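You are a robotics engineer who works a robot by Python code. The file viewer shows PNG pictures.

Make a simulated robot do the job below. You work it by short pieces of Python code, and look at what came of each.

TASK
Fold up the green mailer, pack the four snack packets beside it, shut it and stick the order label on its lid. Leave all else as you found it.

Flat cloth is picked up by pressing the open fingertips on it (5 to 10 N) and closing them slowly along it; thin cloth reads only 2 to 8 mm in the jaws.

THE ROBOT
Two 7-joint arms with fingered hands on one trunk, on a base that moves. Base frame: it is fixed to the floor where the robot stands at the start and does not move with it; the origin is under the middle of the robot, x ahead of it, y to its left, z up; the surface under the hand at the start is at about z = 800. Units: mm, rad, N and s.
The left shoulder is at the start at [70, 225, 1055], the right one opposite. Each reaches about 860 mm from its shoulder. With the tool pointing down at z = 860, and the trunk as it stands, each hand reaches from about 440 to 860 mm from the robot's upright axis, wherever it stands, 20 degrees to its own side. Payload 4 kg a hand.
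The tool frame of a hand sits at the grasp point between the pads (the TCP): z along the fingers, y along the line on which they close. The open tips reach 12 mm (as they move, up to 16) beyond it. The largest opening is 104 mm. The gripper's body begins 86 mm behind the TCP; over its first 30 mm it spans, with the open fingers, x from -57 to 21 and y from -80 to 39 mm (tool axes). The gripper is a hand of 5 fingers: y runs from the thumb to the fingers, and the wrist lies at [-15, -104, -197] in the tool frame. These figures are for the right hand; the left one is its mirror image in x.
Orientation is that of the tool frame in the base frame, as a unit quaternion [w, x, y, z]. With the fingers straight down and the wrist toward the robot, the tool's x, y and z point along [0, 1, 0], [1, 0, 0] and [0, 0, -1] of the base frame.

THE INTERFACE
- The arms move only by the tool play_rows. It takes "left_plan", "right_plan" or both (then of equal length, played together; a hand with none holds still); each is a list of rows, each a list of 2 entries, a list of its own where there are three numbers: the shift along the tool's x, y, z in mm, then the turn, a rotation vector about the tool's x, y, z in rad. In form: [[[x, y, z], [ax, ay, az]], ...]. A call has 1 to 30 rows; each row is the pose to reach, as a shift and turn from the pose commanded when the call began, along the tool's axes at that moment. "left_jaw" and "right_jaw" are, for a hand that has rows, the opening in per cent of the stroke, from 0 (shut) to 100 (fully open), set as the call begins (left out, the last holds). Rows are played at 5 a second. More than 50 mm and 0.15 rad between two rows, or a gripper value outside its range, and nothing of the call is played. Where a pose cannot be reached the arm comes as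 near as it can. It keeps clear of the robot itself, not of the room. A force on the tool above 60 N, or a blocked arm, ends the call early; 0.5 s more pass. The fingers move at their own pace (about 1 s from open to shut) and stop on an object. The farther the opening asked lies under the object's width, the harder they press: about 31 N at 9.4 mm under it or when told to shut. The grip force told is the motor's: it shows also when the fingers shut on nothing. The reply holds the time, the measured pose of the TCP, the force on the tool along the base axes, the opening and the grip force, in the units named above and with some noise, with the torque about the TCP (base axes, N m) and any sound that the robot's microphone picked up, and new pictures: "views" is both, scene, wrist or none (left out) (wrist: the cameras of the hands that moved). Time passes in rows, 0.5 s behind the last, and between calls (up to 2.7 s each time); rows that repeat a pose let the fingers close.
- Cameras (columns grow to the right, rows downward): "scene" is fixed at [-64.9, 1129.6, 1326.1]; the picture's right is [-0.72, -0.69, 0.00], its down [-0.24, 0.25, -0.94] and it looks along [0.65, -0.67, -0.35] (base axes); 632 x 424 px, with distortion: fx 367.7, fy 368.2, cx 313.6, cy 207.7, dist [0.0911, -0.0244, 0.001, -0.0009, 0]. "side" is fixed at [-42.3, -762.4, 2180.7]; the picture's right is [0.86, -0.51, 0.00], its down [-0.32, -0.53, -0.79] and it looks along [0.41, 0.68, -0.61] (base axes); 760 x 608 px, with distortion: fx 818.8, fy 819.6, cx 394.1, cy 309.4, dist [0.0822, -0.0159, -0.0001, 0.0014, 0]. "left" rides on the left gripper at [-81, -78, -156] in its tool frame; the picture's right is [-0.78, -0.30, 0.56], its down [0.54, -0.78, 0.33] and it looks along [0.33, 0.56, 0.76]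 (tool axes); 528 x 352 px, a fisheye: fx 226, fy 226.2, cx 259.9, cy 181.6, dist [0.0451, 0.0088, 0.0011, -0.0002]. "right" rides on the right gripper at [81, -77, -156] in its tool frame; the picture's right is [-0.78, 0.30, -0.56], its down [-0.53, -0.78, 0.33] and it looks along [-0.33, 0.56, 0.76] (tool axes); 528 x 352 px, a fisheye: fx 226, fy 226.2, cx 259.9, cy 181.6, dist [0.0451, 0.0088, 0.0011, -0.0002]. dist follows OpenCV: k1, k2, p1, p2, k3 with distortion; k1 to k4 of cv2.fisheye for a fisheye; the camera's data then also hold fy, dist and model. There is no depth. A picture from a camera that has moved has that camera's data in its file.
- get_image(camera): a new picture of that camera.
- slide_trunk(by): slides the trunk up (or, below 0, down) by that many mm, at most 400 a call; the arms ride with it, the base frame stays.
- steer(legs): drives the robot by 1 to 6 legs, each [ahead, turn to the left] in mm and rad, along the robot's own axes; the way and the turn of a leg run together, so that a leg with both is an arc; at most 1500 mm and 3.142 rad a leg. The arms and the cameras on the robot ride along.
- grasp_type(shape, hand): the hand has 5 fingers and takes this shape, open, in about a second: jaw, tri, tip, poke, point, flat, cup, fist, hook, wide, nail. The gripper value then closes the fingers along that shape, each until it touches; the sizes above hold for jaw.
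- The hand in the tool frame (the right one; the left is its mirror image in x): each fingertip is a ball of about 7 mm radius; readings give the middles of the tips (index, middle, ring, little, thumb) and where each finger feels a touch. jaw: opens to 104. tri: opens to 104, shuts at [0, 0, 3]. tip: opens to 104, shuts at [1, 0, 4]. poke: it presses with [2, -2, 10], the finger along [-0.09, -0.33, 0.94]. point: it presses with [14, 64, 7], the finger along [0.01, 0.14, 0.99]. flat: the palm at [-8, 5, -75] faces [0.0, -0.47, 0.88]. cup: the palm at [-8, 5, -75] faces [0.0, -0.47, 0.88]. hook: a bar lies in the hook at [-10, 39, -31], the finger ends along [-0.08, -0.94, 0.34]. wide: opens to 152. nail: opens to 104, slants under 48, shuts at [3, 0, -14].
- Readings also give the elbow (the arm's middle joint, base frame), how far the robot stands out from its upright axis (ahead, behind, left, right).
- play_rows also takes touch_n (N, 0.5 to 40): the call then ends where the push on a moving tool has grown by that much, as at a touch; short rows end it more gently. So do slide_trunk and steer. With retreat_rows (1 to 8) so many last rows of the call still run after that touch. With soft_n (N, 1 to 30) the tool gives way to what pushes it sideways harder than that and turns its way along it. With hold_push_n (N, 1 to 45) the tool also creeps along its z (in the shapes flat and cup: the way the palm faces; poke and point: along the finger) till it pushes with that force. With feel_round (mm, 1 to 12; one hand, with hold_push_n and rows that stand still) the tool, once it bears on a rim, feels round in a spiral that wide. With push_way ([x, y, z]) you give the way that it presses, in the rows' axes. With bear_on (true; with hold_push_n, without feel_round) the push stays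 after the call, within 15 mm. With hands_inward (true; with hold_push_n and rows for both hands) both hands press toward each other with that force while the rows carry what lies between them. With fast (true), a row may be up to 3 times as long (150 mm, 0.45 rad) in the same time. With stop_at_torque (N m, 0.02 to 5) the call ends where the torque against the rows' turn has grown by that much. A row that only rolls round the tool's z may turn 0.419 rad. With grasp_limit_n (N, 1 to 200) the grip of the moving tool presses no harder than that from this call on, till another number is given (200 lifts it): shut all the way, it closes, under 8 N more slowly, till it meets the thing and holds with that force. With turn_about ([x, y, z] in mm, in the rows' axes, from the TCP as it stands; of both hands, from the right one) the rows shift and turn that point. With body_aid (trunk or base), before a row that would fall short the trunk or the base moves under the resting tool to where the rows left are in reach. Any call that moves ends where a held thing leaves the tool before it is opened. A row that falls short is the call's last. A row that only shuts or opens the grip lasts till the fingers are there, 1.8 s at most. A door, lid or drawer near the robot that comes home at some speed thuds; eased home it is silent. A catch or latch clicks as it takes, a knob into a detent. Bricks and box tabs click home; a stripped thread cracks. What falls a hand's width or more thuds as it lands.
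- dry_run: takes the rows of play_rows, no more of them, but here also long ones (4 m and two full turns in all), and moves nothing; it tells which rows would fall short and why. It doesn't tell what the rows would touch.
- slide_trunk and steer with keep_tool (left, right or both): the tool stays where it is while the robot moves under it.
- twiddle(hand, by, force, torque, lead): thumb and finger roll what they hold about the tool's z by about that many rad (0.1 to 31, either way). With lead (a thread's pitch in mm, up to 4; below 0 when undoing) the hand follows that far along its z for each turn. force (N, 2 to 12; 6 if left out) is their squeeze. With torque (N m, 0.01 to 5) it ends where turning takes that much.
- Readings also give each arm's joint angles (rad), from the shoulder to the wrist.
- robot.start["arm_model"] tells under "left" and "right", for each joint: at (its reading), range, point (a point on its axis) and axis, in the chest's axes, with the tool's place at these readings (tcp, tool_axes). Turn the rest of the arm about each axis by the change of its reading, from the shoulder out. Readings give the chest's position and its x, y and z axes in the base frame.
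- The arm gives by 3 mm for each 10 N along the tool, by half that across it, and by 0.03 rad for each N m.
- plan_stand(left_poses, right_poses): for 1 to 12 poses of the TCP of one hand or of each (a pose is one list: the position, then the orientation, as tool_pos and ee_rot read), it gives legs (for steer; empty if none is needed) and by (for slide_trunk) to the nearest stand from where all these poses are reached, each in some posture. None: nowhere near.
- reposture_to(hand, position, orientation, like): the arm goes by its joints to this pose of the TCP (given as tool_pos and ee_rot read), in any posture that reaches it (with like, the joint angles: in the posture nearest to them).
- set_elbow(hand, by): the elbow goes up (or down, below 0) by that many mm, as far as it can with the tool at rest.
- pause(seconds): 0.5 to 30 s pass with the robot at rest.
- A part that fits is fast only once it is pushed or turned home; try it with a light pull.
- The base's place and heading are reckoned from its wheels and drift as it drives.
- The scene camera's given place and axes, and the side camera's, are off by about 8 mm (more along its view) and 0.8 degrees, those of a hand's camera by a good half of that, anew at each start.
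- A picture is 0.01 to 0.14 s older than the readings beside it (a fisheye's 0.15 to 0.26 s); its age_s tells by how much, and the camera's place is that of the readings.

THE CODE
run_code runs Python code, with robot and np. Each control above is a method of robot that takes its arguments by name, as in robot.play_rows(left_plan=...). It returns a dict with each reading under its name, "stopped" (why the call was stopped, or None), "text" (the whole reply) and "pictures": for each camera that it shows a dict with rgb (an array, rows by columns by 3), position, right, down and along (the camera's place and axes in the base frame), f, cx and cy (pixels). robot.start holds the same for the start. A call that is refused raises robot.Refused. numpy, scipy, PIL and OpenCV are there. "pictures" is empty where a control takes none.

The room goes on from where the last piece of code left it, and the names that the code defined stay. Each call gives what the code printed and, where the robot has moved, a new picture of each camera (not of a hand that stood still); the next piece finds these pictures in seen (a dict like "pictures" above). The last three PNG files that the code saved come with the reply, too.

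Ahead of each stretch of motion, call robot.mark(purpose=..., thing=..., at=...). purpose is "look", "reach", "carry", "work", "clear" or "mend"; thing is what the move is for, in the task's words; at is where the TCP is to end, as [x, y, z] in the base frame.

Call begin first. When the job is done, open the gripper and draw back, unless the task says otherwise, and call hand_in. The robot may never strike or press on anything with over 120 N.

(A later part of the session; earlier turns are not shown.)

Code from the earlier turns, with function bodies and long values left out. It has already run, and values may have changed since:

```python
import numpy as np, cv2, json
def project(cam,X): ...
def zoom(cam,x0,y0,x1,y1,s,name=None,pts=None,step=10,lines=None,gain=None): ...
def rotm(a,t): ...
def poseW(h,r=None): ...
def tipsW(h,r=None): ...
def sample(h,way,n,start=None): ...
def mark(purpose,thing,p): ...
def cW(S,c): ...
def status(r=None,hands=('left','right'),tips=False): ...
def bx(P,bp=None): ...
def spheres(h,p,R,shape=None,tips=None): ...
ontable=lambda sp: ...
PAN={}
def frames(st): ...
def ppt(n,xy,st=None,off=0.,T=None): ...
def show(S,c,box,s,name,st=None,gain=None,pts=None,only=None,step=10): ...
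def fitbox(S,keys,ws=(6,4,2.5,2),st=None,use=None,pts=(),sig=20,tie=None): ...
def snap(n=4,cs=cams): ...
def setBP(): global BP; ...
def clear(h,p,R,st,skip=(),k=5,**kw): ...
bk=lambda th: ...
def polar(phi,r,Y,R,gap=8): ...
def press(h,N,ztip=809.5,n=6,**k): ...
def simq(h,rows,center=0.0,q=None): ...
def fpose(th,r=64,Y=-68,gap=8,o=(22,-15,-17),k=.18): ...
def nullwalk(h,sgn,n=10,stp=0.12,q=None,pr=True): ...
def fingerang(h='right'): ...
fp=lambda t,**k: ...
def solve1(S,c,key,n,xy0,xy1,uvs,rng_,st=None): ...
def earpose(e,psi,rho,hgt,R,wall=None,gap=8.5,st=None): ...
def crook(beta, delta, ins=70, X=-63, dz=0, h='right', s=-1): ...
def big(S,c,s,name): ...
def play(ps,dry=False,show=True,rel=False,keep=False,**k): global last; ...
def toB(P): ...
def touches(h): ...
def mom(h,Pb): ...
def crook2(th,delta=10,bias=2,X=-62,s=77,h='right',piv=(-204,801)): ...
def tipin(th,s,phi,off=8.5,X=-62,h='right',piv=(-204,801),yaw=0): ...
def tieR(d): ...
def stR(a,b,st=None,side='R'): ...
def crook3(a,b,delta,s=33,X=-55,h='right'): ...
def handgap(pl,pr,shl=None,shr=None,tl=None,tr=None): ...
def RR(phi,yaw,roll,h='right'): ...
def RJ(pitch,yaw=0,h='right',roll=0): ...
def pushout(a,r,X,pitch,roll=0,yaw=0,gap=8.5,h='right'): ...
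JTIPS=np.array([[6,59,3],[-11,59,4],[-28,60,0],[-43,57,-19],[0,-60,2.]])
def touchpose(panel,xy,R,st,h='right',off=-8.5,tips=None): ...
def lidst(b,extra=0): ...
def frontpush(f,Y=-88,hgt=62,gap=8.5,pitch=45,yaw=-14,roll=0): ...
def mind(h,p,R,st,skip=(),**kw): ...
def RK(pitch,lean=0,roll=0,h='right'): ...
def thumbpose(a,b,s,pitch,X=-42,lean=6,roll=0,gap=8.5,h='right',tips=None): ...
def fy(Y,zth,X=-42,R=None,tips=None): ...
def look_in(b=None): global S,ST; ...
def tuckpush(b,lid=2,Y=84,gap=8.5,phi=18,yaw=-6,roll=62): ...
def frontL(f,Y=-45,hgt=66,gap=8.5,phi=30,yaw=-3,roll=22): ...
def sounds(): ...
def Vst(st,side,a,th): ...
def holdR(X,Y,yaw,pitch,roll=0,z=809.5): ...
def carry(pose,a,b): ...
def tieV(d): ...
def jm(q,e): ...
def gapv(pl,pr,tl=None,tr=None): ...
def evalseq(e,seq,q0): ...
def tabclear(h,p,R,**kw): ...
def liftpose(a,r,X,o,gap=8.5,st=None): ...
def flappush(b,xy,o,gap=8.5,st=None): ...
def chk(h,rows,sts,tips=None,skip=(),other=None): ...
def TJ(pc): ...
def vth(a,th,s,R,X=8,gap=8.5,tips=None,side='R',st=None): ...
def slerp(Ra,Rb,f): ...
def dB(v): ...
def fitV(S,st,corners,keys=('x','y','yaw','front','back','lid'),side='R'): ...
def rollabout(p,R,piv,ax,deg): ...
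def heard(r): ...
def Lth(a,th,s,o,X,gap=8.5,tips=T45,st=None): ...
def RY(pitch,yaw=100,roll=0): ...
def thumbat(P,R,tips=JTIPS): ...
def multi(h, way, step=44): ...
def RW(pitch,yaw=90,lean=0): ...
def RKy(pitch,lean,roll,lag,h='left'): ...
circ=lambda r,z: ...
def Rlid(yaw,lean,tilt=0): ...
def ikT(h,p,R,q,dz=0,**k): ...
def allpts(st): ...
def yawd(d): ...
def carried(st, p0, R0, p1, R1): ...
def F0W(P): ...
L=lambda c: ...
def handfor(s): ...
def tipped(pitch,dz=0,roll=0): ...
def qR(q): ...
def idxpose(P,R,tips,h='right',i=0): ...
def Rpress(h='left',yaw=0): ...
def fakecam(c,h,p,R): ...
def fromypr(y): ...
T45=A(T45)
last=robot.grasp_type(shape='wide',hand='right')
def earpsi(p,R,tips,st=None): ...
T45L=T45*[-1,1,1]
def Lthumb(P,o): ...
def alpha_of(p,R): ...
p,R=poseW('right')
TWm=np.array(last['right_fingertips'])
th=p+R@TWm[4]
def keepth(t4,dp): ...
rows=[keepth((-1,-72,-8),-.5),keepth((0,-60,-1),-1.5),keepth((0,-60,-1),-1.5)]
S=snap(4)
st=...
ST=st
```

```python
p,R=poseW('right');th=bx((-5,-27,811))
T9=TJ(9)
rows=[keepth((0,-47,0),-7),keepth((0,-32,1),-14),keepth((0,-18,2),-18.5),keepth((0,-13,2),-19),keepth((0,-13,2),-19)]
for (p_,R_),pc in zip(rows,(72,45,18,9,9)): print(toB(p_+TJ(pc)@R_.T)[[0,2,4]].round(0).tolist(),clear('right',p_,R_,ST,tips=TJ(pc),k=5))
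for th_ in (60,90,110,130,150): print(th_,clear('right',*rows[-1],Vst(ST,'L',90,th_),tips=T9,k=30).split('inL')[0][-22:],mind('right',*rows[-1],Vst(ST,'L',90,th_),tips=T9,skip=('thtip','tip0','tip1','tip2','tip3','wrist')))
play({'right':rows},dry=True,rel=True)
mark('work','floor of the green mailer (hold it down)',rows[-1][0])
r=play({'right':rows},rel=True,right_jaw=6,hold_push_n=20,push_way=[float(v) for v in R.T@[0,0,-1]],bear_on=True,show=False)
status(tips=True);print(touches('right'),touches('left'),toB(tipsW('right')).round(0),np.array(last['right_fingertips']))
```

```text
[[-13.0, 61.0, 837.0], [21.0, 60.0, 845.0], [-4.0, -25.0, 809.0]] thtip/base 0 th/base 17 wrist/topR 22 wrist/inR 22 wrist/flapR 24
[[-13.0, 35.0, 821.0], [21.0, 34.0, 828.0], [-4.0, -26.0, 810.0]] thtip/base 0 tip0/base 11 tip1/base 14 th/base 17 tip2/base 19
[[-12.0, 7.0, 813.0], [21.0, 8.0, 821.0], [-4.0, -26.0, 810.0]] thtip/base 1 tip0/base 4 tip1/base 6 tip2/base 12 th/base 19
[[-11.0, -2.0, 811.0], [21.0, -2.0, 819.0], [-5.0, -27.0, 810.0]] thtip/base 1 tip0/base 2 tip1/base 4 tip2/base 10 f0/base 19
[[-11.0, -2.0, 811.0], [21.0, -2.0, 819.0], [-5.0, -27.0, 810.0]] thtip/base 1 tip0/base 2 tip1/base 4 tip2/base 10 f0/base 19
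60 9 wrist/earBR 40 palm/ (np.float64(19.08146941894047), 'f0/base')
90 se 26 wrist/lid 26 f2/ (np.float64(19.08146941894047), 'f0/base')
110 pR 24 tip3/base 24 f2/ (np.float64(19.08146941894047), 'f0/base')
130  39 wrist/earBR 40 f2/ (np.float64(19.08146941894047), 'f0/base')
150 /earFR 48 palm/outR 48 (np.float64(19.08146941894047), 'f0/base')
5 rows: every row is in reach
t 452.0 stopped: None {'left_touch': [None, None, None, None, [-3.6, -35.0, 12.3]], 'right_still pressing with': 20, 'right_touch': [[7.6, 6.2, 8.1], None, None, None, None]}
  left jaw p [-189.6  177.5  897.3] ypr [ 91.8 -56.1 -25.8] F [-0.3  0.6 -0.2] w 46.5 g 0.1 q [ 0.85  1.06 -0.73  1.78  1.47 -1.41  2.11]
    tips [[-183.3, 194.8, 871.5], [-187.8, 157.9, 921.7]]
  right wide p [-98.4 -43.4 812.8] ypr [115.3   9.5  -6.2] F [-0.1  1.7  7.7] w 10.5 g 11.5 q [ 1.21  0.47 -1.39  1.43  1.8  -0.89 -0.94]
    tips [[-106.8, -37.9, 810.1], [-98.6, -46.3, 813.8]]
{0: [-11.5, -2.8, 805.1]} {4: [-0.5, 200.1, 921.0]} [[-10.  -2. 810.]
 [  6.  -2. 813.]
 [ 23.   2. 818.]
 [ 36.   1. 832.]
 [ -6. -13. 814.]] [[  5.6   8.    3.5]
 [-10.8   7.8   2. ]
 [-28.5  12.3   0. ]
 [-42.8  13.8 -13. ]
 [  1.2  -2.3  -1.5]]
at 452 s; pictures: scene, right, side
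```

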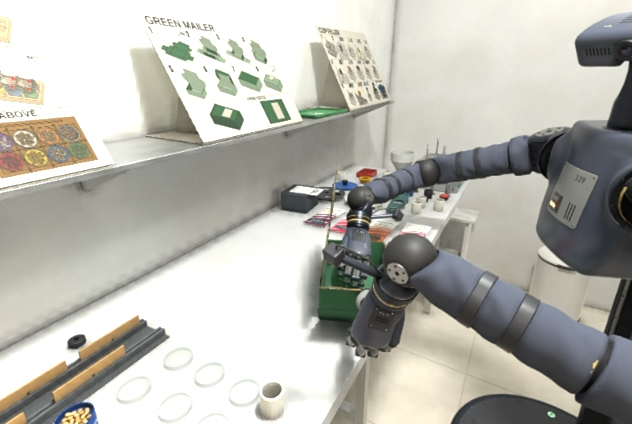

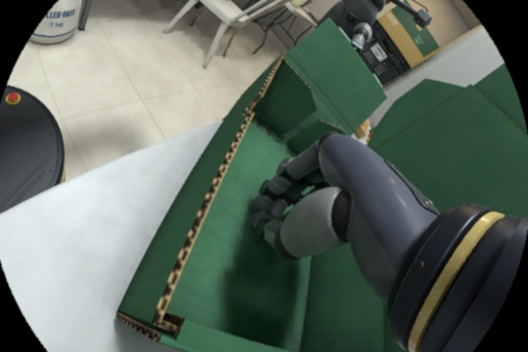

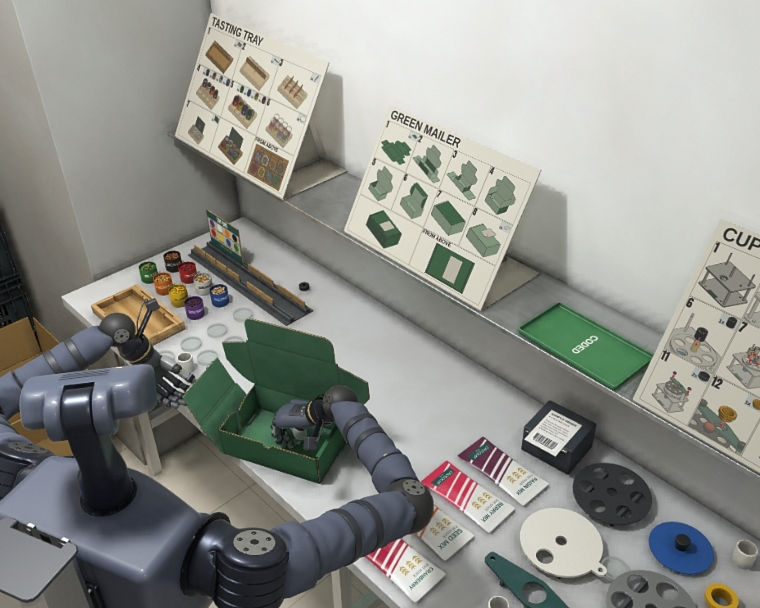

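```python
S=snap(4)
st=fitbox(S,['x','y','yaw','back','lid','outL','inL'],st={**ST,'topL':6,'inL':12,'earBL':85,'earFL':86})
ST=st;setBP()
print(toB(tipsW('right')).round(0),toB(tipsW('left')).round(0))
a=show(S,'side',(150,320,350,500),5,'/tmp/a.png',st=st,gain=.7)
ST0={**ST,'earFL':90,'earBL':90}
wp=[(70,0,63,(38,15,3),-3),(89,0,63,(46,17,6),-2),(90,30,56,(52,18,6),-2),(90,60,47,(58,19,5),-2),(90,90,38,(64,20,4),-2),(89,109,35,(67,20,3),-2)]
WL=[Lth(a,th,s,o,X,st=ST0) for a,th,s,o,X in wp]
rows=[w[0] for w in WL];qs=simq('left',rows,center=0.02)
for (pose,s_),(q,e,pts) in zip(WL,qs):
    p,R=pose;t=toB(p+T45L@R.T).round(0)
    print(t[0],t[4],clear('left',p,R,s_,tips=T45,k=5),'jm %.2f'%jm(q,e),q.round(2),'gap %.0f'%gapv((p,R),poseW('right'),tl=T45))
```

```text
{'x': -94.2, 'y': -31.8, 'yaw': 24.1, 'back': 89.3, 'lid': 8.3, 'outL': 51.5, 'inL': 8.1} med res 0.31
  edges {'base': 66, 'front': 77, 'back': 23, 'lid': 20, 'tuck': 43, 'flapL': 63, 'earBL': 13, 'outL': 32, 'inL': 66, 'flapR': 21, 'earFR': 2, 'earBR': 1, 'outR': 14, 'topR': 10, 'inR': 10, 'earFL': 4, 'topL': 2}
[[-14.  -0. 810.]
 [  2.  -1. 813.]
 [ 19.   3. 818.]
 [ 32.   3. 832.]
 [-10. -11. 814.]] [[ 11. 243. 871.]
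 [ -6. 243. 867.]
 [-23. 246. 865.]
 [-38. 257. 866.]
 [ -8. 211. 922.]]
[ 20. 216. 894.] [ -3. 180. 939.] thtip/inL 1 th/inL 5 tip0/inL 51 tip1/inL 53 thtip/topL 56 jm 0.51 [ 0.97  0.99 -0.8   1.86  1.32 -1.5   2.25] gap 161
[ 24. 174. 913.] [ -2. 132. 951.] thtip/inL 1 th/inL 8 tip0/flapL 41 f0/flapL 43 tip0/inL 44 jm 0.38 [ 1.11  0.86 -0.92  1.93  1.15 -1.63  2.41] gap 117
[ 23. 145. 908.] [ -2.  98. 941.] thtip/inL 1 th/inL 14 tip1/topL 24 tip1/inL 24 tip0/inL 25 jm 0.29 [ 1.18  0.75 -1.03  1.94  1.05 -1.72  2.53] gap 81
[ 21. 131. 890.] [ -2.  80. 918.] thtip/inL 1 tip1/topL 5 tip1/outL 5 tip0/topL 6 tip0/outL 6 jm 0.23 [ 1.22  0.67 -1.14  1.92  0.97 -1.78  2.63] gap 59
[ 19. 132. 872.] [ -2.  77. 895.] thtip/inL 1 tip0/outL 3 tip1/outL 5 tip0/earBL 6 tip0/topL 7 jm 0.18 [ 1.24  0.62 -1.24  1.9   0.91 -1.83  2.71] gap 54
[ 17. 136. 862.] [ -2.  80. 883.] thtip/inL 1 tip0/outL 7 tip1/outL 8 tip0/earBL 9 tip1/earBL 10 jm 0.16 [ 1.25  0.6  -1.3   1.89  0.9  -1.85  2.75] gap 53
at 452 s; pictures: a.png
```

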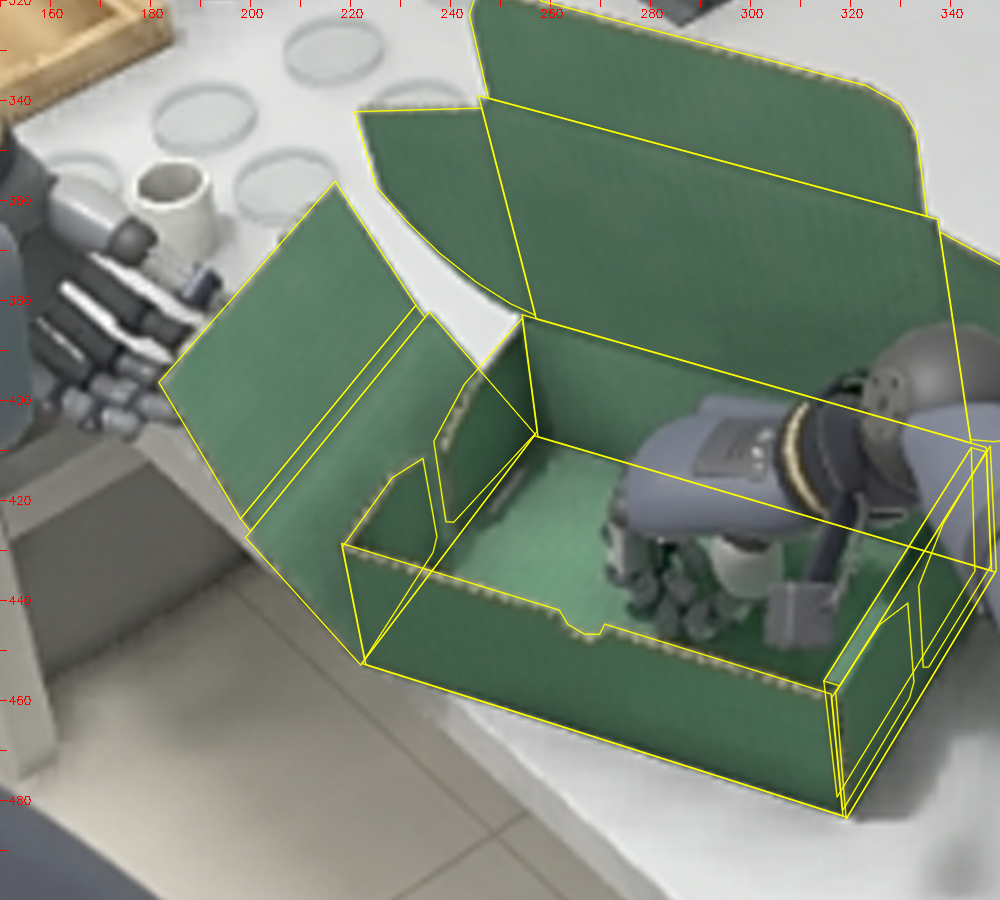

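```python
for n in ('outL','topL','inL','flapL','lid','tuck','back','front','earBL'): print(n,PAN[n]['poly'].round(1).tolist())
st=fitbox(S,['back','lid','flapL','flapR','tuck'])
print('flapL',toB(ppt('flapL',PAN['flapL']['poly'],st)).round(1).tolist())
print('lid',toB(ppt('lid',PAN['lid']['poly'],st)).round(1).tolist())
a=show(S,'scene',(305,160,375,330),6,'/tmp/a.png',st=st,only=['lid','flapL','inL','back'])
a=zoom(S['scene'],305,160,375,330,6,'/tmp/b.png')
b=show(S,'left',(300,170,480,352),5,'/tmp/c.png',st=st,gain=.7,only=['lid','flapL','inL','back'])
```

```text
outL [[-78.5, 120.5], [78.5, 120.5], [78.5, 200.0], [-78.5, 200.0]]
topL [[-74.5, 200.0], [74.5, 200.0], [74.5, 207.5], [-74.5, 207.5]]
inL [[-74.5, 207.5], [74.5, 207.5], [71.6, 283.5], [-71.6, 283.5]]
flapL [[158.0, 111.0], [162.0, 123.0], [172.0, 139.0], [187.0, 155.0], [205.0, 168.5], [225.0, 179.7], [275.0, 179.7], [299.0, 111.0]]
lid [[155.5, -111.0], [307.0, -111.0], [307.0, 111.0], [155.5, 111.0]]
tuck [[307.0, -106.0], [358.0, -106.0], [372.5, -100.0], [378.5, -85.0], [378.5, 85.0], [372.5, 100.0], [358.0, 106.0], [307.0, 106.0]]
back [[77.5, -118.5], [155.5, -118.5], [155.5, 118.5], [77.5, 118.5]]
front [[-77.5, -118.5], [-77.5, 118.5], [-155.7, 118.5], [-155.7, 11.0], [-148.0, 7.7], [-145.0, 0.0], [-148.0, -7.7], [-155.7, -11.0], [-155.7, -118.5]]
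earBL [[81.0, 118.5], [81.0, 186.0], [86.0, 191.3], [137.0, 191.3], [150.5, 165.0], [153.4, 118.5]]
{'back': 89.6, 'lid': 7.6, 'flapL': 1.2, 'flapR': 2.7, 'tuck': 0.2} med res 0.29
  edges {'base': 66, 'front': 76, 'back': 24, 'lid': 16, 'tuck': 44, 'flapL': 57, 'earBL': 13, 'outL': 32, 'inL': 65, 'flapR': 23, 'earFR': 2, 'outR': 14, 'topR': 10, 'inR': 10, 'earFL': 5, 'topL': 2}
flapL [[77.7, 111.0, 881.8], [77.0, 123.0, 885.7], [75.4, 139.0, 895.6], [73.1, 155.0, 910.4], [70.6, 168.5, 928.3], [67.8, 179.7, 948.1], [61.5, 179.7, 997.7], [59.9, 111.0, 1021.7]]
lid [[78.0, -111.0, 879.3], [58.9, -111.0, 1029.6], [58.9, 111.0, 1029.6], [78.0, 111.0, 879.3]]
at 452 s; pictures: a.png, b.png, c.png
```

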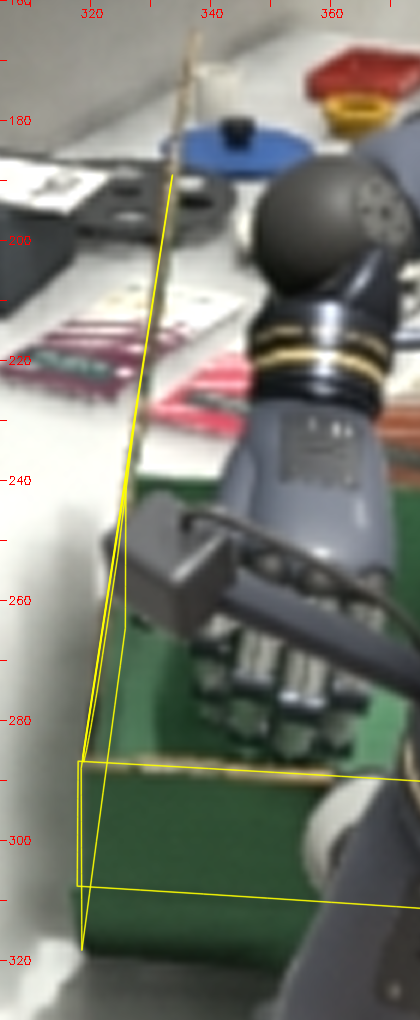

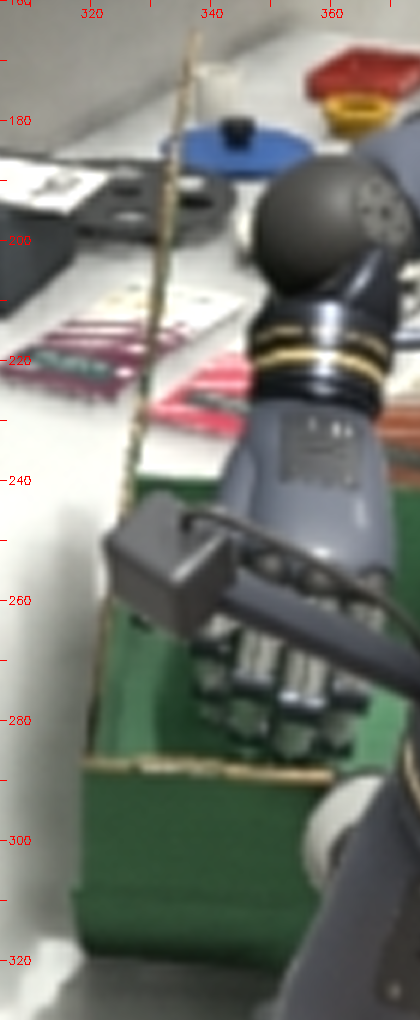

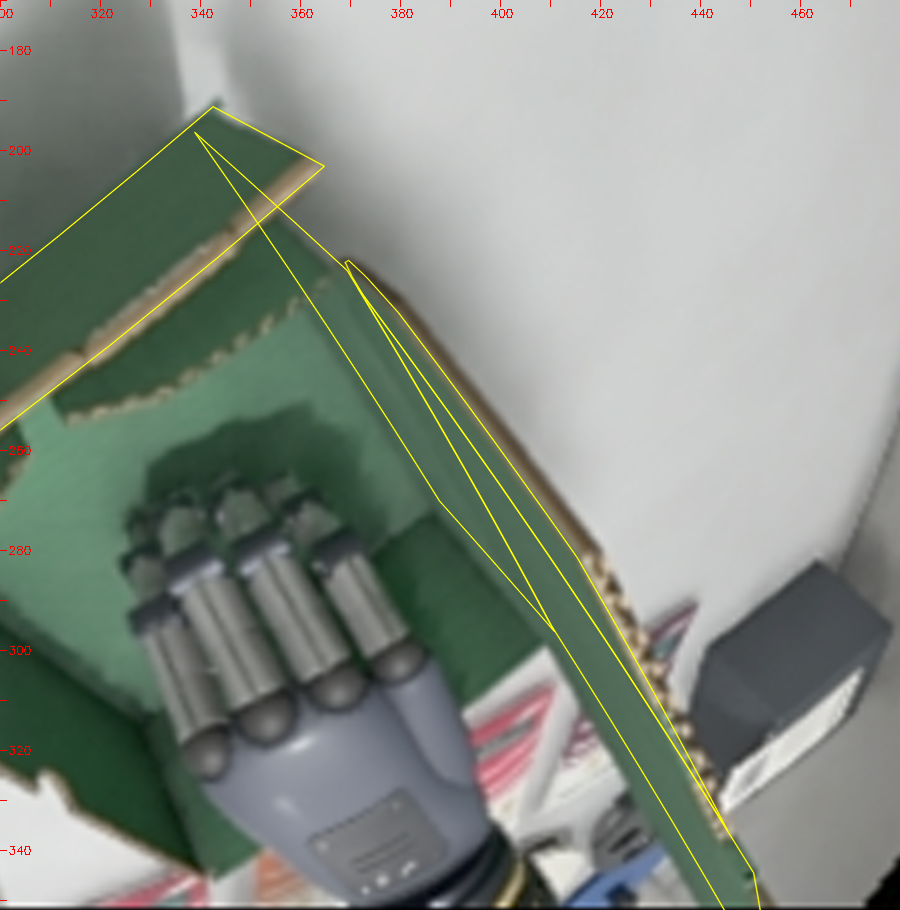

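```python
ST=st
p,R=poseW('right');TR=np.array(last['right_fingertips']);piv=p+R@TR[0]
for a in (0,4,8,10,12,14):
    p_,R_=rollabout(p,R,piv,dB([0,1,0]),a)
    n,P,r_=spheres('right',p_,R_,tips=TR)
    q,e,pts=simq('right',[(p_,R_)])[0]
    print(a,toB(p_+TR@R_.T)[:,2].round(0),toB(P[-2]).round(0),clear('right',p_,R_,ST,tips=TR,k=5),'elbow',toB(pts[3]).round(0),q.round(2))
# wrist ball size from the side picture
cam=cW(S,'side');wr=p+R@[-15,-104,-197]
circ=[wr+45*(np.cos(t)*cam['right']+np.sin(t)*cam['down']) for t in np.linspace(0,6.3,40)]
zoom(S['side'],280,370,400,470,8,'/tmp/a.png',lines=[project(cam,circ)]);
```

```text
0 [810. 813. 818. 832. 814.] [ -12. -144.  990.] tip0/base 1 tip1/base 4 thtip/base 5 tip2/base 9 f0/base 18 elbow [-222. -373. 1008.] [ 1.21  0.47 -1.39  1.43  1.8  -0.89 -0.94]
4 [810. 812. 816. 829. 813.] [   1. -144.  990.] tip0/base 1 tip1/base 3 thtip/base 4 tip2/base 6 wrist/flapR 13 elbow [-218. -365. 1007.] [ 1.21  0.44 -1.38  1.37  1.85 -0.95 -0.95]
8 [810. 811. 813. 826. 813.] [  13. -144.  988.] wrist/flapR 0 tip0/base 1 tip1/base 2 tip2/base 4 thtip/base 4 elbow [-214. -356. 1007.] [ 1.21  0.41 -1.37  1.3   1.9  -1.01 -0.96]
10 [810. 810. 812. 824. 813.] [  19. -144.  987.] wrist/flapR -6 tip0/base 1 tip1/base 1 tip2/base 3 thtip/base 4 elbow [-212. -351. 1007.] [ 1.21  0.4  -1.37  1.27  1.93 -1.04 -0.97]
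12 [810. 810. 811. 822. 813.] [  25. -144.  986.] wrist/flapR -12 wrist/lid -1 tip1/base 1 tip0/base 1 tip2/base 2 elbow [-210. -346. 1007.] [ 1.21  0.38 -1.36  1.23  1.95 -1.07 -0.97]
14 [810. 809. 810. 821. 813.] [  32. -144.  985.] wrist/flapR -18 wrist/lid -6 tip1/base 0 tip2/base 0 tip0/base 1 elbow [-208. -341. 1007.] [ 1.22  0.37 -1.36  1.19  1.97 -1.1  -0.97]
at 452 s; pictures: a.png
```

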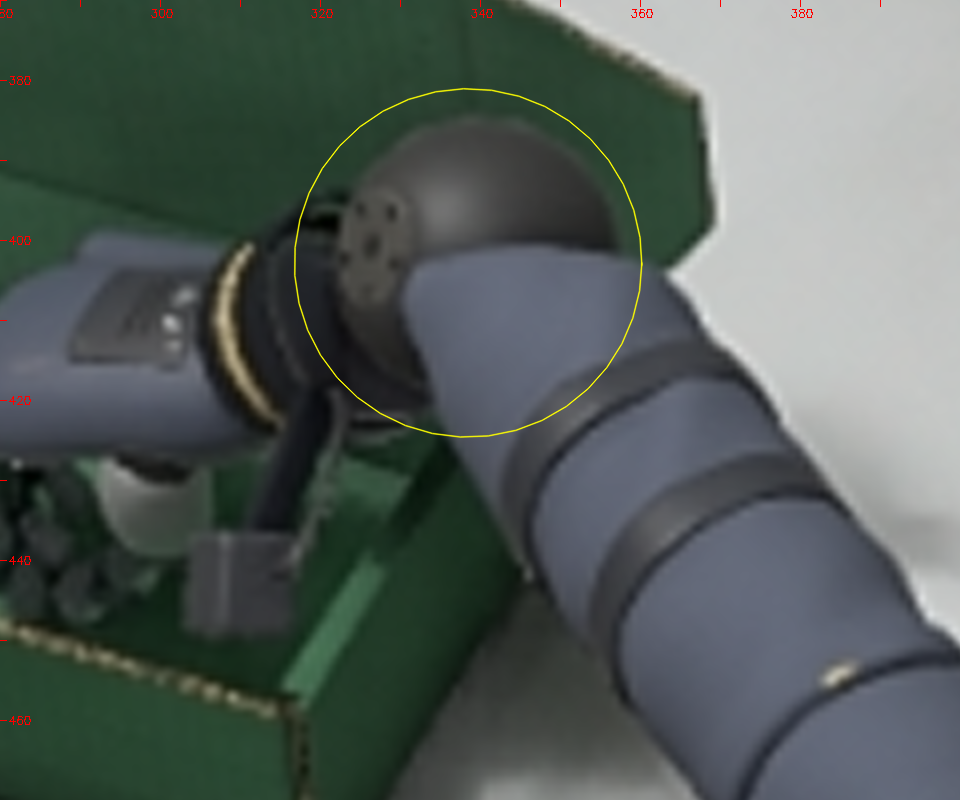

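```python
def leanpose(a,dp):
    p_,R_=rollabout(p,R,piv,dB([0,1,0]),a);p_,R_=rollabout(p_,R_,piv,dB([1,0,0]),dp)
    dz=max(0,810-(p_+TR@R_.T)[:,2].min());return p_+[0,0,dz],R_
rows=[leanpose(a,-a/16*3) for a in (4,9,13,15,16,16)]
for p_,R_ in rows[-1:]: print(toB(p_+TR@R_.T).round(0),clear('right',p_,R_,ST,tips=TR,k=8))
mark('work','lid of the green mailer (ease it back)',rows[-1][0])
r=play({'right':rows},rel=True,hold_push_n=20,push_way=[float(v) for v in R.T@[0,0,-1]],bear_on=True,show=False)
status(tips=True);print(touches('right'),touches('left'),toB(tipsW('right')).round(0))
S=snap(4)
st=fitbox(S,['x','y','yaw','back','lid','flapL','flapR','outL','inL'])
print('flapL',toB(ppt('flapL',PAN['flapL']['poly'],st)).round(1).tolist())
a=show(S,'scene',(305,160,375,330),6,'/tmp/a.png',st=st,only=['lid','flapL','inL','back'])
b=show(S,'left',(300,170,480,352),5,'/tmp/c.png',st=st,gain=.7,only=['lid','flapL','inL','back'])
```

```text
[[-14.  -0. 812.]
 [  2.  -1. 811.]
 [ 20.   3. 810.]
 [ 37.   3. 820.]
 [ -9. -11. 815.]] wrist/flapR -24 wrist/lid -14 tip2/base 1 tip1/base 2 tip0/base 3 wrist/tuck 3 thtip/base 6 palm/lid 9
t 452.7 stopped: stopped in row 1 (right hand): the held thing left the tool; the commanded pose is now the measured one {'left_touch': [None, None, None, None, [-4.1, -39.9, 4.2]], 'right_touch': [None, None, None, None, [2.9, -11.3, 11.1]], 'stopped in row 1 (right hand)': 'the held thing left the tool; the commanded pose is now the measured one'}
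  left jaw p [-189.6  177.6  897.1] ypr [ 91.9 -56.1 -25.9] F [-0.5  1.6 -0.3] w 47.4 g 0.0 q [ 0.85  1.06 -0.73  1.78  1.47 -1.41  2.11]
    tips [[-183.3, 194.9, 871.3], [-188.3, 157.7, 922.9]]
  right wide p [-98.8 -43.1 816. ] ypr [115.2   9.7  -6.2] F [-0.1  1.6  6.2] w 9.6 g 0.0 q [ 1.21  0.47 -1.38  1.43  1.8  -0.89 -0.94]
    tips [[-110.2, -33.3, 813.0], [-95.8, -50.0, 813.4]]
{4: [-10.3, -17.7, 802.9]} {4: [-5.7, 205.8, 929.1]} [[-15.   5. 813.]
 [  2.   2. 815.]
 [ 19.   4. 821.]
 [ 32.   3. 836.]
 [ -9. -16. 813.]]
{'x': -94.9, 'y': -32.7, 'yaw': 24.0, 'back': 88.7, 'lid': 8.5, 'flapL': 2.9, 'flapR': 2.0, 'outL': 51.2, 'inL': 8.5} med res 0.22
  edges {'base': 66, 'front': 79, 'back': 25, 'lid': 14, 'tuck': 39, 'flapL': 50, 'earBL': 12, 'outL': 33, 'inL': 66, 'flapR': 20, 'earFR': 1, 'outR': 15, 'topR': 11, 'inR': 8, 'earFL': 7, 'topL': 4}
flapL [[78.1, 110.3, 881.8], [77.0, 122.3, 885.7], [75.0, 138.3, 895.5], [72.3, 154.3, 910.3], [69.4, 167.8, 928.0], [66.4, 178.9, 947.8], [60.1, 179.0, 997.4], [60.5, 110.3, 1021.6]]
at 453 s; pictures: scene, right, side, a.png, c.png
```

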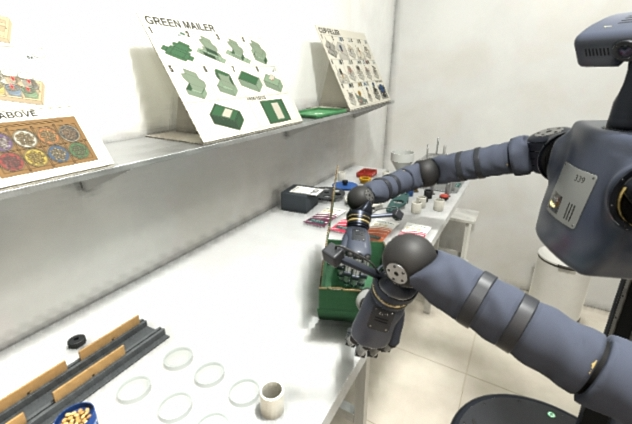

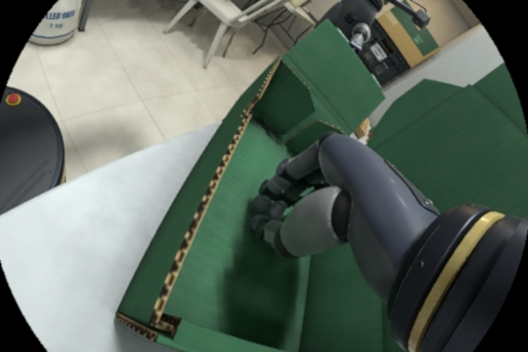

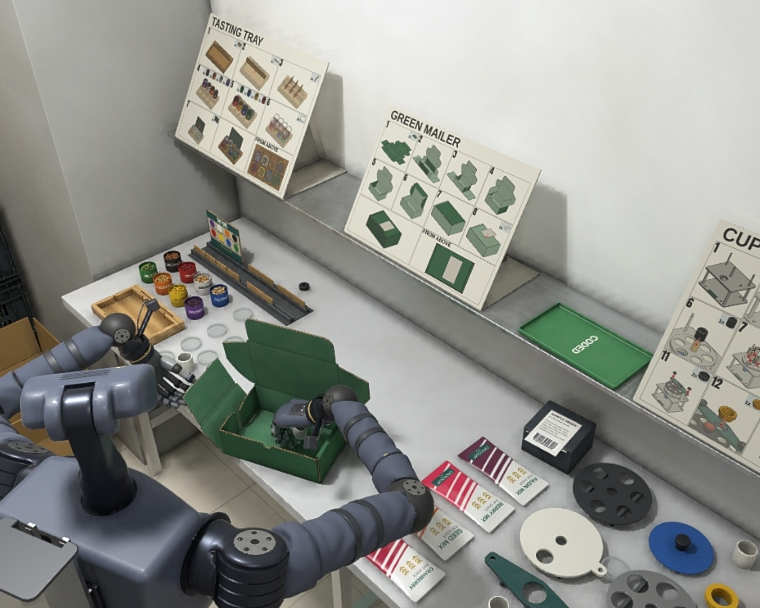

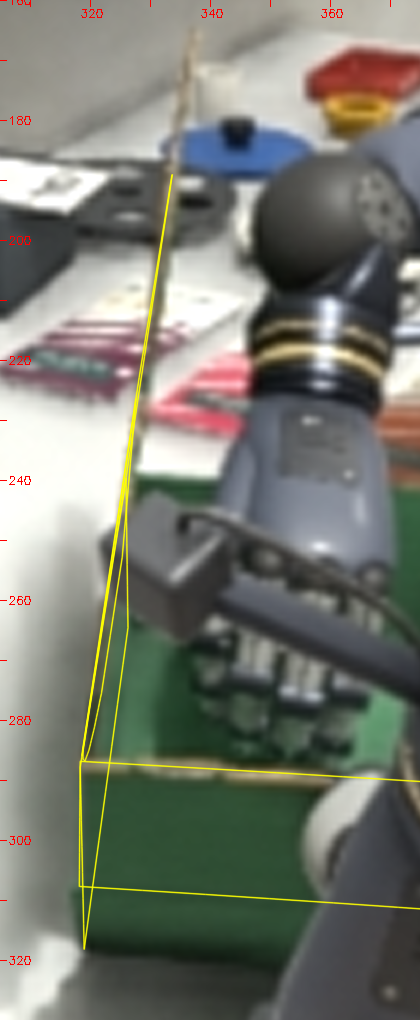

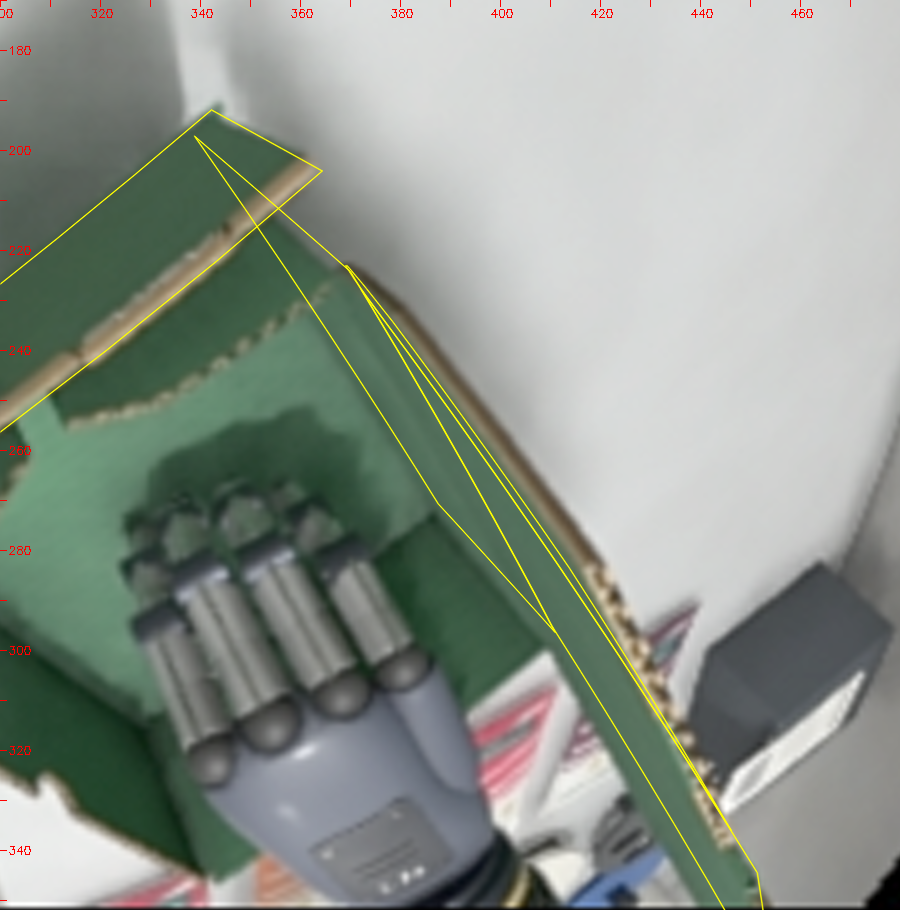

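```python
ST=st;setBP()
p,R=poseW('right');TR=np.array(last['right_fingertips']);piv=p+R@(TR[1]+TR[4])/2
z0=(p+TR@R.T)[:,2].min()
def leanpose(a,dp):
    p_,R_=rollabout(p,R,piv,dB([0,1,0]),a);p_,R_=rollabout(p_,R_,piv,dB([1,0,0]),dp)
    dz=z0-2-(p_+TR@R_.T)[:,2].min();return p_+[0,0,dz],R_
rows=[leanpose(a,-a/16*3) for a in (3,8,12,15,16,16)]
r=play({'right':rows},rel=True,hold_push_n=20,push_way=[float(v) for v in R.T@[0,0,-1]],bear_on=True,show=False)
status(tips=True);print(touches('right'),touches('left'),toB(tipsW('right')).round(0))
S=snap(4)
st=fitbox(S,['x','y','yaw','back','lid','flapL','flapR','outL','inL'],st={**ST,'back':87,'lid':5})
print('flapL',toB(ppt('flapL',PAN['flapL']['poly'],st)).round(1).tolist())
a=show(S,'scene',(305,160,375,330),6,'/tmp/a.png',st=st,only=['lid','flapL','inL','back'])
b=show(S,'left',(300,170,480,352),5,'/tmp/c.png',st=st,gain=.7,only=['lid','flapL','inL','back'])
```

```text
t 454.4 stopped: None {'left_touch': [None, None, None, None, [-3.3, -36.3, 9.7]], 'right_still pressing with': 20, 'right_touch': [None, None, None, None, [-5.2, -11.6, 9.2]]}
  left jaw p [-189.8  178.6  897.6] ypr [ 91.7 -56.1 -26. ] F [0.5 0.6 0.6] w 46.9 g 0.1 q [ 0.85  1.06 -0.73  1.78  1.47 -1.41  2.11]
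    tips [[-183.5, 195.9, 871.8], [-188.0, 159.4, 921.9]]
  right wide p [-97.1 -38.9 815.5] ypr [112.7   7.    9.4] F [ 2.   3.5 18.6] w 10.0 g 0.0 q [ 1.24  0.33 -1.36  1.14  1.95 -1.14 -0.93]
    tips [[-107.1, -31.2, 813.4], [-92.9, -48.7, 812.2]]
{4: [-1.2, -15.2, 804.2]} {4: [-4.3, 204.6, 923.7]} [[-11.   6. 813.]
 [  6.   6. 811.]
 [ 24.   7. 812.]
 [ 40.   7. 823.]
 [ -5. -15. 812.]]
{'x': -94.5, 'y': -32.9, 'yaw': 23.7, 'back': 88.1, 'lid': 2.9, 'flapL': -1.2, 'flapR': 0.5, 'outL': 51.1, 'inL': 8.0} med res 0.30
  edges {'base': 36, 'front': 49, 'back': 9, 'lid': 25, 'tuck': 50, 'flapL': 78, 'earBL': 11, 'outL': 24, 'inL': 60, 'flapR': 29, 'outR': 16, 'earFR': 2, 'topR': 10, 'inR': 2, 'earFL': 3, 'topL': 3}
flapL [[80.8, 110.3, 881.8], [81.1, 122.3, 885.8], [81.3, 138.3, 895.8], [81.4, 154.3, 910.8], [81.5, 167.8, 928.8], [81.4, 179.0, 948.8], [80.6, 179.0, 998.8], [78.4, 110.3, 1022.7]]
at 454 s; pictures: scene, right, side, a.png, c.png
```

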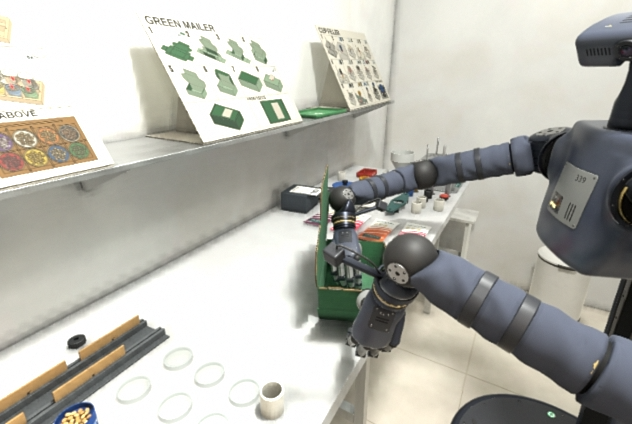

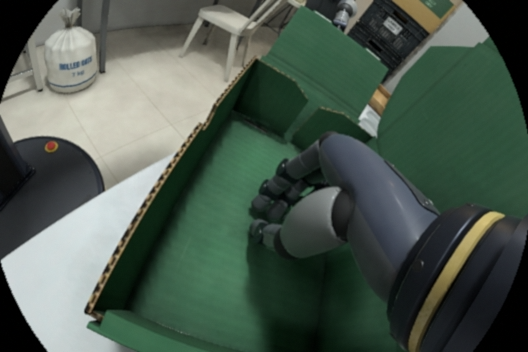

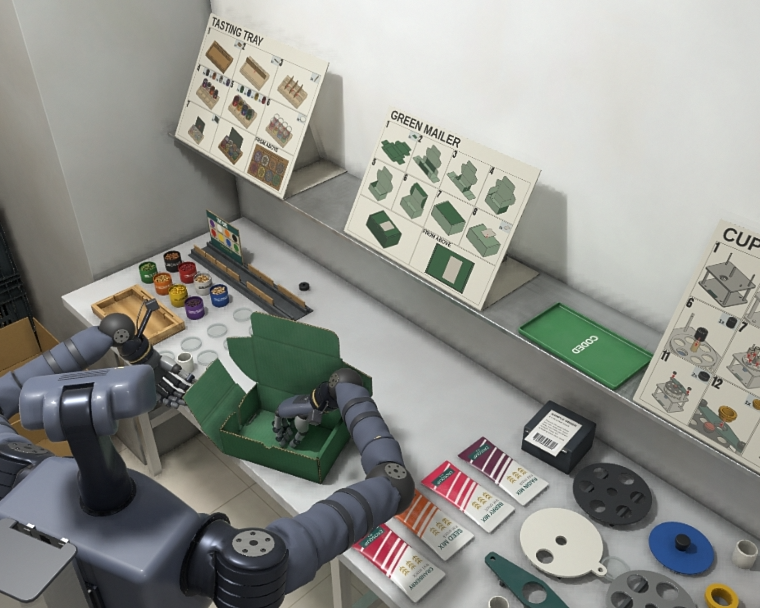

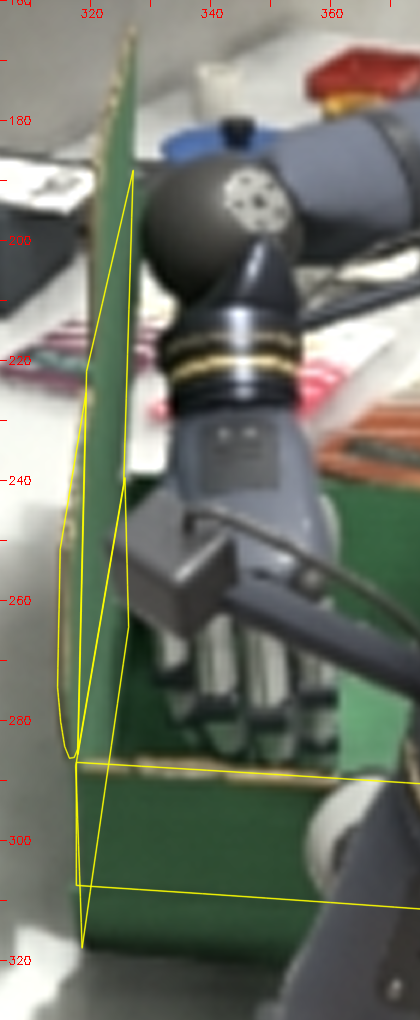

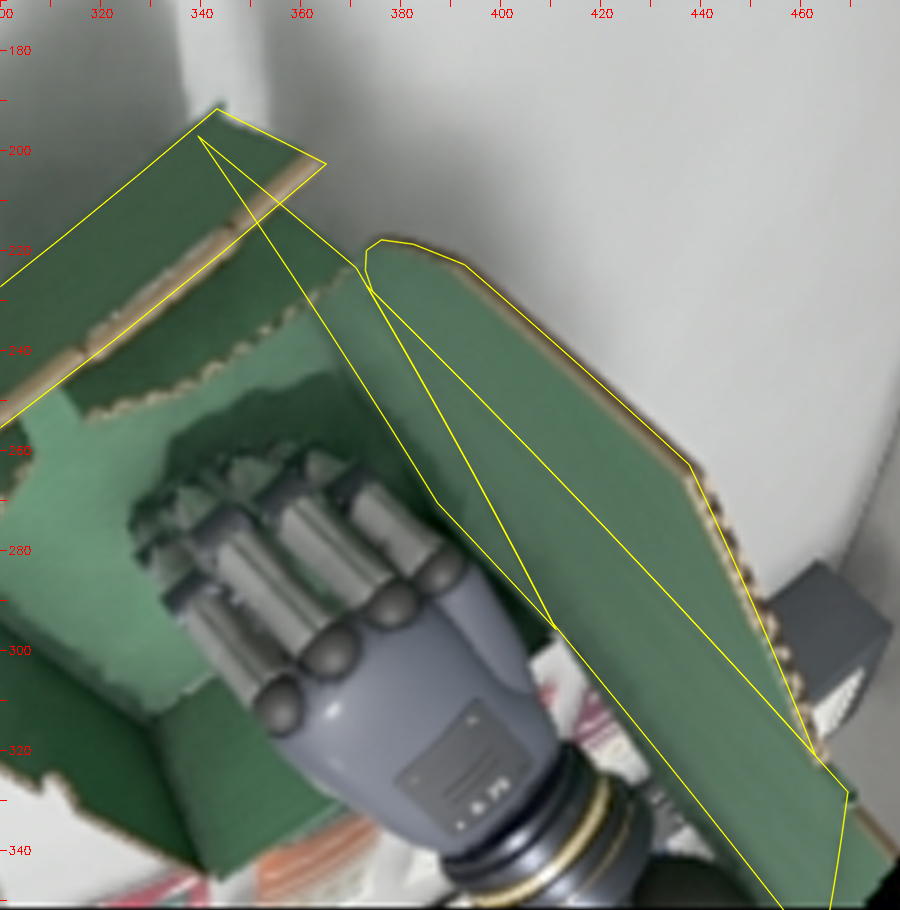

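```python
ST=st;setBP()
ST0={**ST,'earFL':90,'earBL':90}
def panelgap(h,pose,s_,pn,tips=None):
    n,P,r=spheres(h,*pose,tips=tips);Rr,t=frames(s_)[pn];Q=(P-t)@Rr;poly=PAN[pn]['poly'].astype(np.float32)
    d=[(round(float(np.hypot(max(-cv2.pointPolygonTest(poly,(float(q[0]),float(q[1])),True),0),q[2])-ri-.8),1),ni) for q,ri,ni in zip(Q,r,n)]
    return min(d)
for th_ in (60,75,90,105,120,140): print(th_,panelgap('right',poseW('right'),{**ST0,'outL':90,'topL':th_/2,'inL':th_/2},'inL'),panelgap('right',poseW('right'),{**ST0,'outL':90,'topL':th_*.85,'inL':th_*.15},'inL'))
wp=[(70,0,63,(38,15,3),-3),(89,0,63,(46,17,6),-2),(90,30,56,(52,18,6),-2),(90,60,47,(58,19,5),-2),(90,90,38,(64,20,4),-2),(89,109,35,(67,20,3),-2)]
WL=[Lth(a,th,s,o,X,st=ST0) for a,th,s,o,X in wp]
rows=sample('left',[w[0] for w in WL[:4]],12);qs=simq('left',rows,center=0.02)
for (p,R),(q,e,pts) in zip(rows,qs):
    t=toB(p+T45L@R.T).round(0)
    print(t[0],t[4],panelgap('left',(p,R),ST0,'flapL',T45),panelgap('left',(p,R),ST0,'tuck',T45),'jm %.2f'%jm(q,e),'gap %.0f'%gapv((p,R),poseW('right'),tl=T45))
```

```text
60 (30.2, 'palm') (27.6, 'palm')
75 (18.1, 'f0') (15.7, 'f0')
90 (13.1, 'f0') (11.6, 'f0')
105 (11.9, 'f2') (8.6, 'f2')
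120 (17.3, 'f2') (17.8, 'f2')
140 (37.8, 'f2') (39.2, 'f2')
[ 13. 240. 876.] [ -8. 208. 926.] (87.4, 'thtip') (160.8, 'thtip') jm 0.59 gap 179
[ 16. 231. 883.] [ -6. 198. 931.] (81.6, 'thtip') (149.8, 'th') jm 0.57 gap 169
[ 19. 221. 891.] [ -4. 185. 937.] (76.9, 'thtip') (137.4, 'th') jm 0.54 gap 158
[ 21. 210. 898.] [ -2. 172. 942.] (70.7, 'tip0') (125.9, 'th') jm 0.51 gap 146
[ 23. 198. 905.] [ -2. 159. 947.] (61.0, 'tip0') (115.6, 'th') jm 0.48 gap 134
[ 24. 185. 911.] [ -2. 144. 951.] (53.6, 'tip0') (106.9, 'th') jm 0.45 gap 121
[ 24. 171. 913.] [ -2. 128. 951.] (49.6, 'tip0') (92.3, 'cam') jm 0.41 gap 106
[ 24. 157. 912.] [ -2. 111. 947.] (48.6, 'tip0') (73.1, 'cam') jm 0.38 gap 89
[ 23. 145. 908.] [ -2.  98. 941.] (49.1, 'tip0') (57.4, 'cam') jm 0.34 gap 74
[ 23. 137. 901.] [ -2.  88. 932.] (49.9, 'tip0') (46.1, 'cam') jm 0.32 gap 62
[ 22. 133. 894.] [ -2.  82. 923.] (50.6, 'tip0') (39.7, 'cam') jm 0.30 gap 55
[ 21. 131. 890.] [ -2.  80. 918.] (51.2, 'tip0') (37.4, 'cam') jm 0.30 gap 51
at 454 s; pictures: none, as the robot has not moved
```

```python
rows=sample('left',[w[0] for w in WL[:5]],15)
play({'left':rows},dry=True,rel=True)
mark('work','left side wall and inner wall of the green mailer',rows[-1][0])
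r=play({'left':rows},rel=True,show=False)
status(tips=True);print(touches('right'),touches('left'),toB(tipsW('left')).round(0),heard(r))
S=snap(4)
st=fitbox(S,['x','y','yaw','back','lid','outL','topL','inL'],st={**ST0,'outL':88,'topL':45,'inL':45})
a=show(S,'side',(170,330,330,480),6,'/tmp/a.png',st=st,gain=.7)
b=show(S,'right',(170,0,400,220),4,'/tmp/b.png',st=st,gain=.6,only=['earFL','earBL','inL','outL','topL'])
c=show(S,'left',(150,140,450,352),3.5,'/tmp/c.png',st=st,gain=.7,only=['earFL','earBL','inL','outL','topL'])
```

```text
15 rows: every row is in reach
t 457.9 stopped: None {'left_touch': [None, None, None, None, [5.8, -35.3, 11.2]], 'right_still pressing with': 20, 'right_touch': [None, None, None, None, [-4.4, -14.4, 10.8]]}
  left jaw p [-132.    65.6  886.4] ypr [100.1 -23.1 -23.7] F [-1.1 -0.7  1.9] w 46.8 g 0.0 q [ 1.15  0.59 -1.13  1.9   0.84 -1.89  2.64]
    tips [[-130.2, 94.7, 873.8], [-125.7, 36.2, 897.1]]
  right wide p [-98.2 -42.1 816.6] ypr [112.6   6.8   9.5] F [ 1.8  0.6 19.3] w 10.0 g 0.1 q [ 1.24  0.33 -1.36  1.15  1.95 -1.15 -0.93]
    tips [[-108.1, -34.4, 814.5], [-94.9, -54.5, 812.0]]
{4: [-4.7, -20.0, 803.6]} {4: [-4.3, 69.1, 888.7]} [[ 19. 131. 874.]
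 [  2. 132. 867.]
 [-14. 135. 864.]
 [-31. 142. 868.]
 [ -1.  76. 897.]] []
{'x': -95.4, 'y': -37.6, 'yaw': 24.0, 'back': 87.5, 'lid': 2.6, 'outL': 87.4, 'topL': 52.5, 'inL': 43.0} med res 0.30
  edges {'base': 56, 'front': 61, 'lid': 24, 'tuck': 49, 'flapL': 73, 'earFL': 18, 'outL': 61, 'topL': 29, 'inL': 22, 'flapR': 25, 'outR': 5, 'back': 11, 'earBL': 10, 'topR': 2}
at 458 s; pictures: scene, left, side, a.png, b.png, c.png
```

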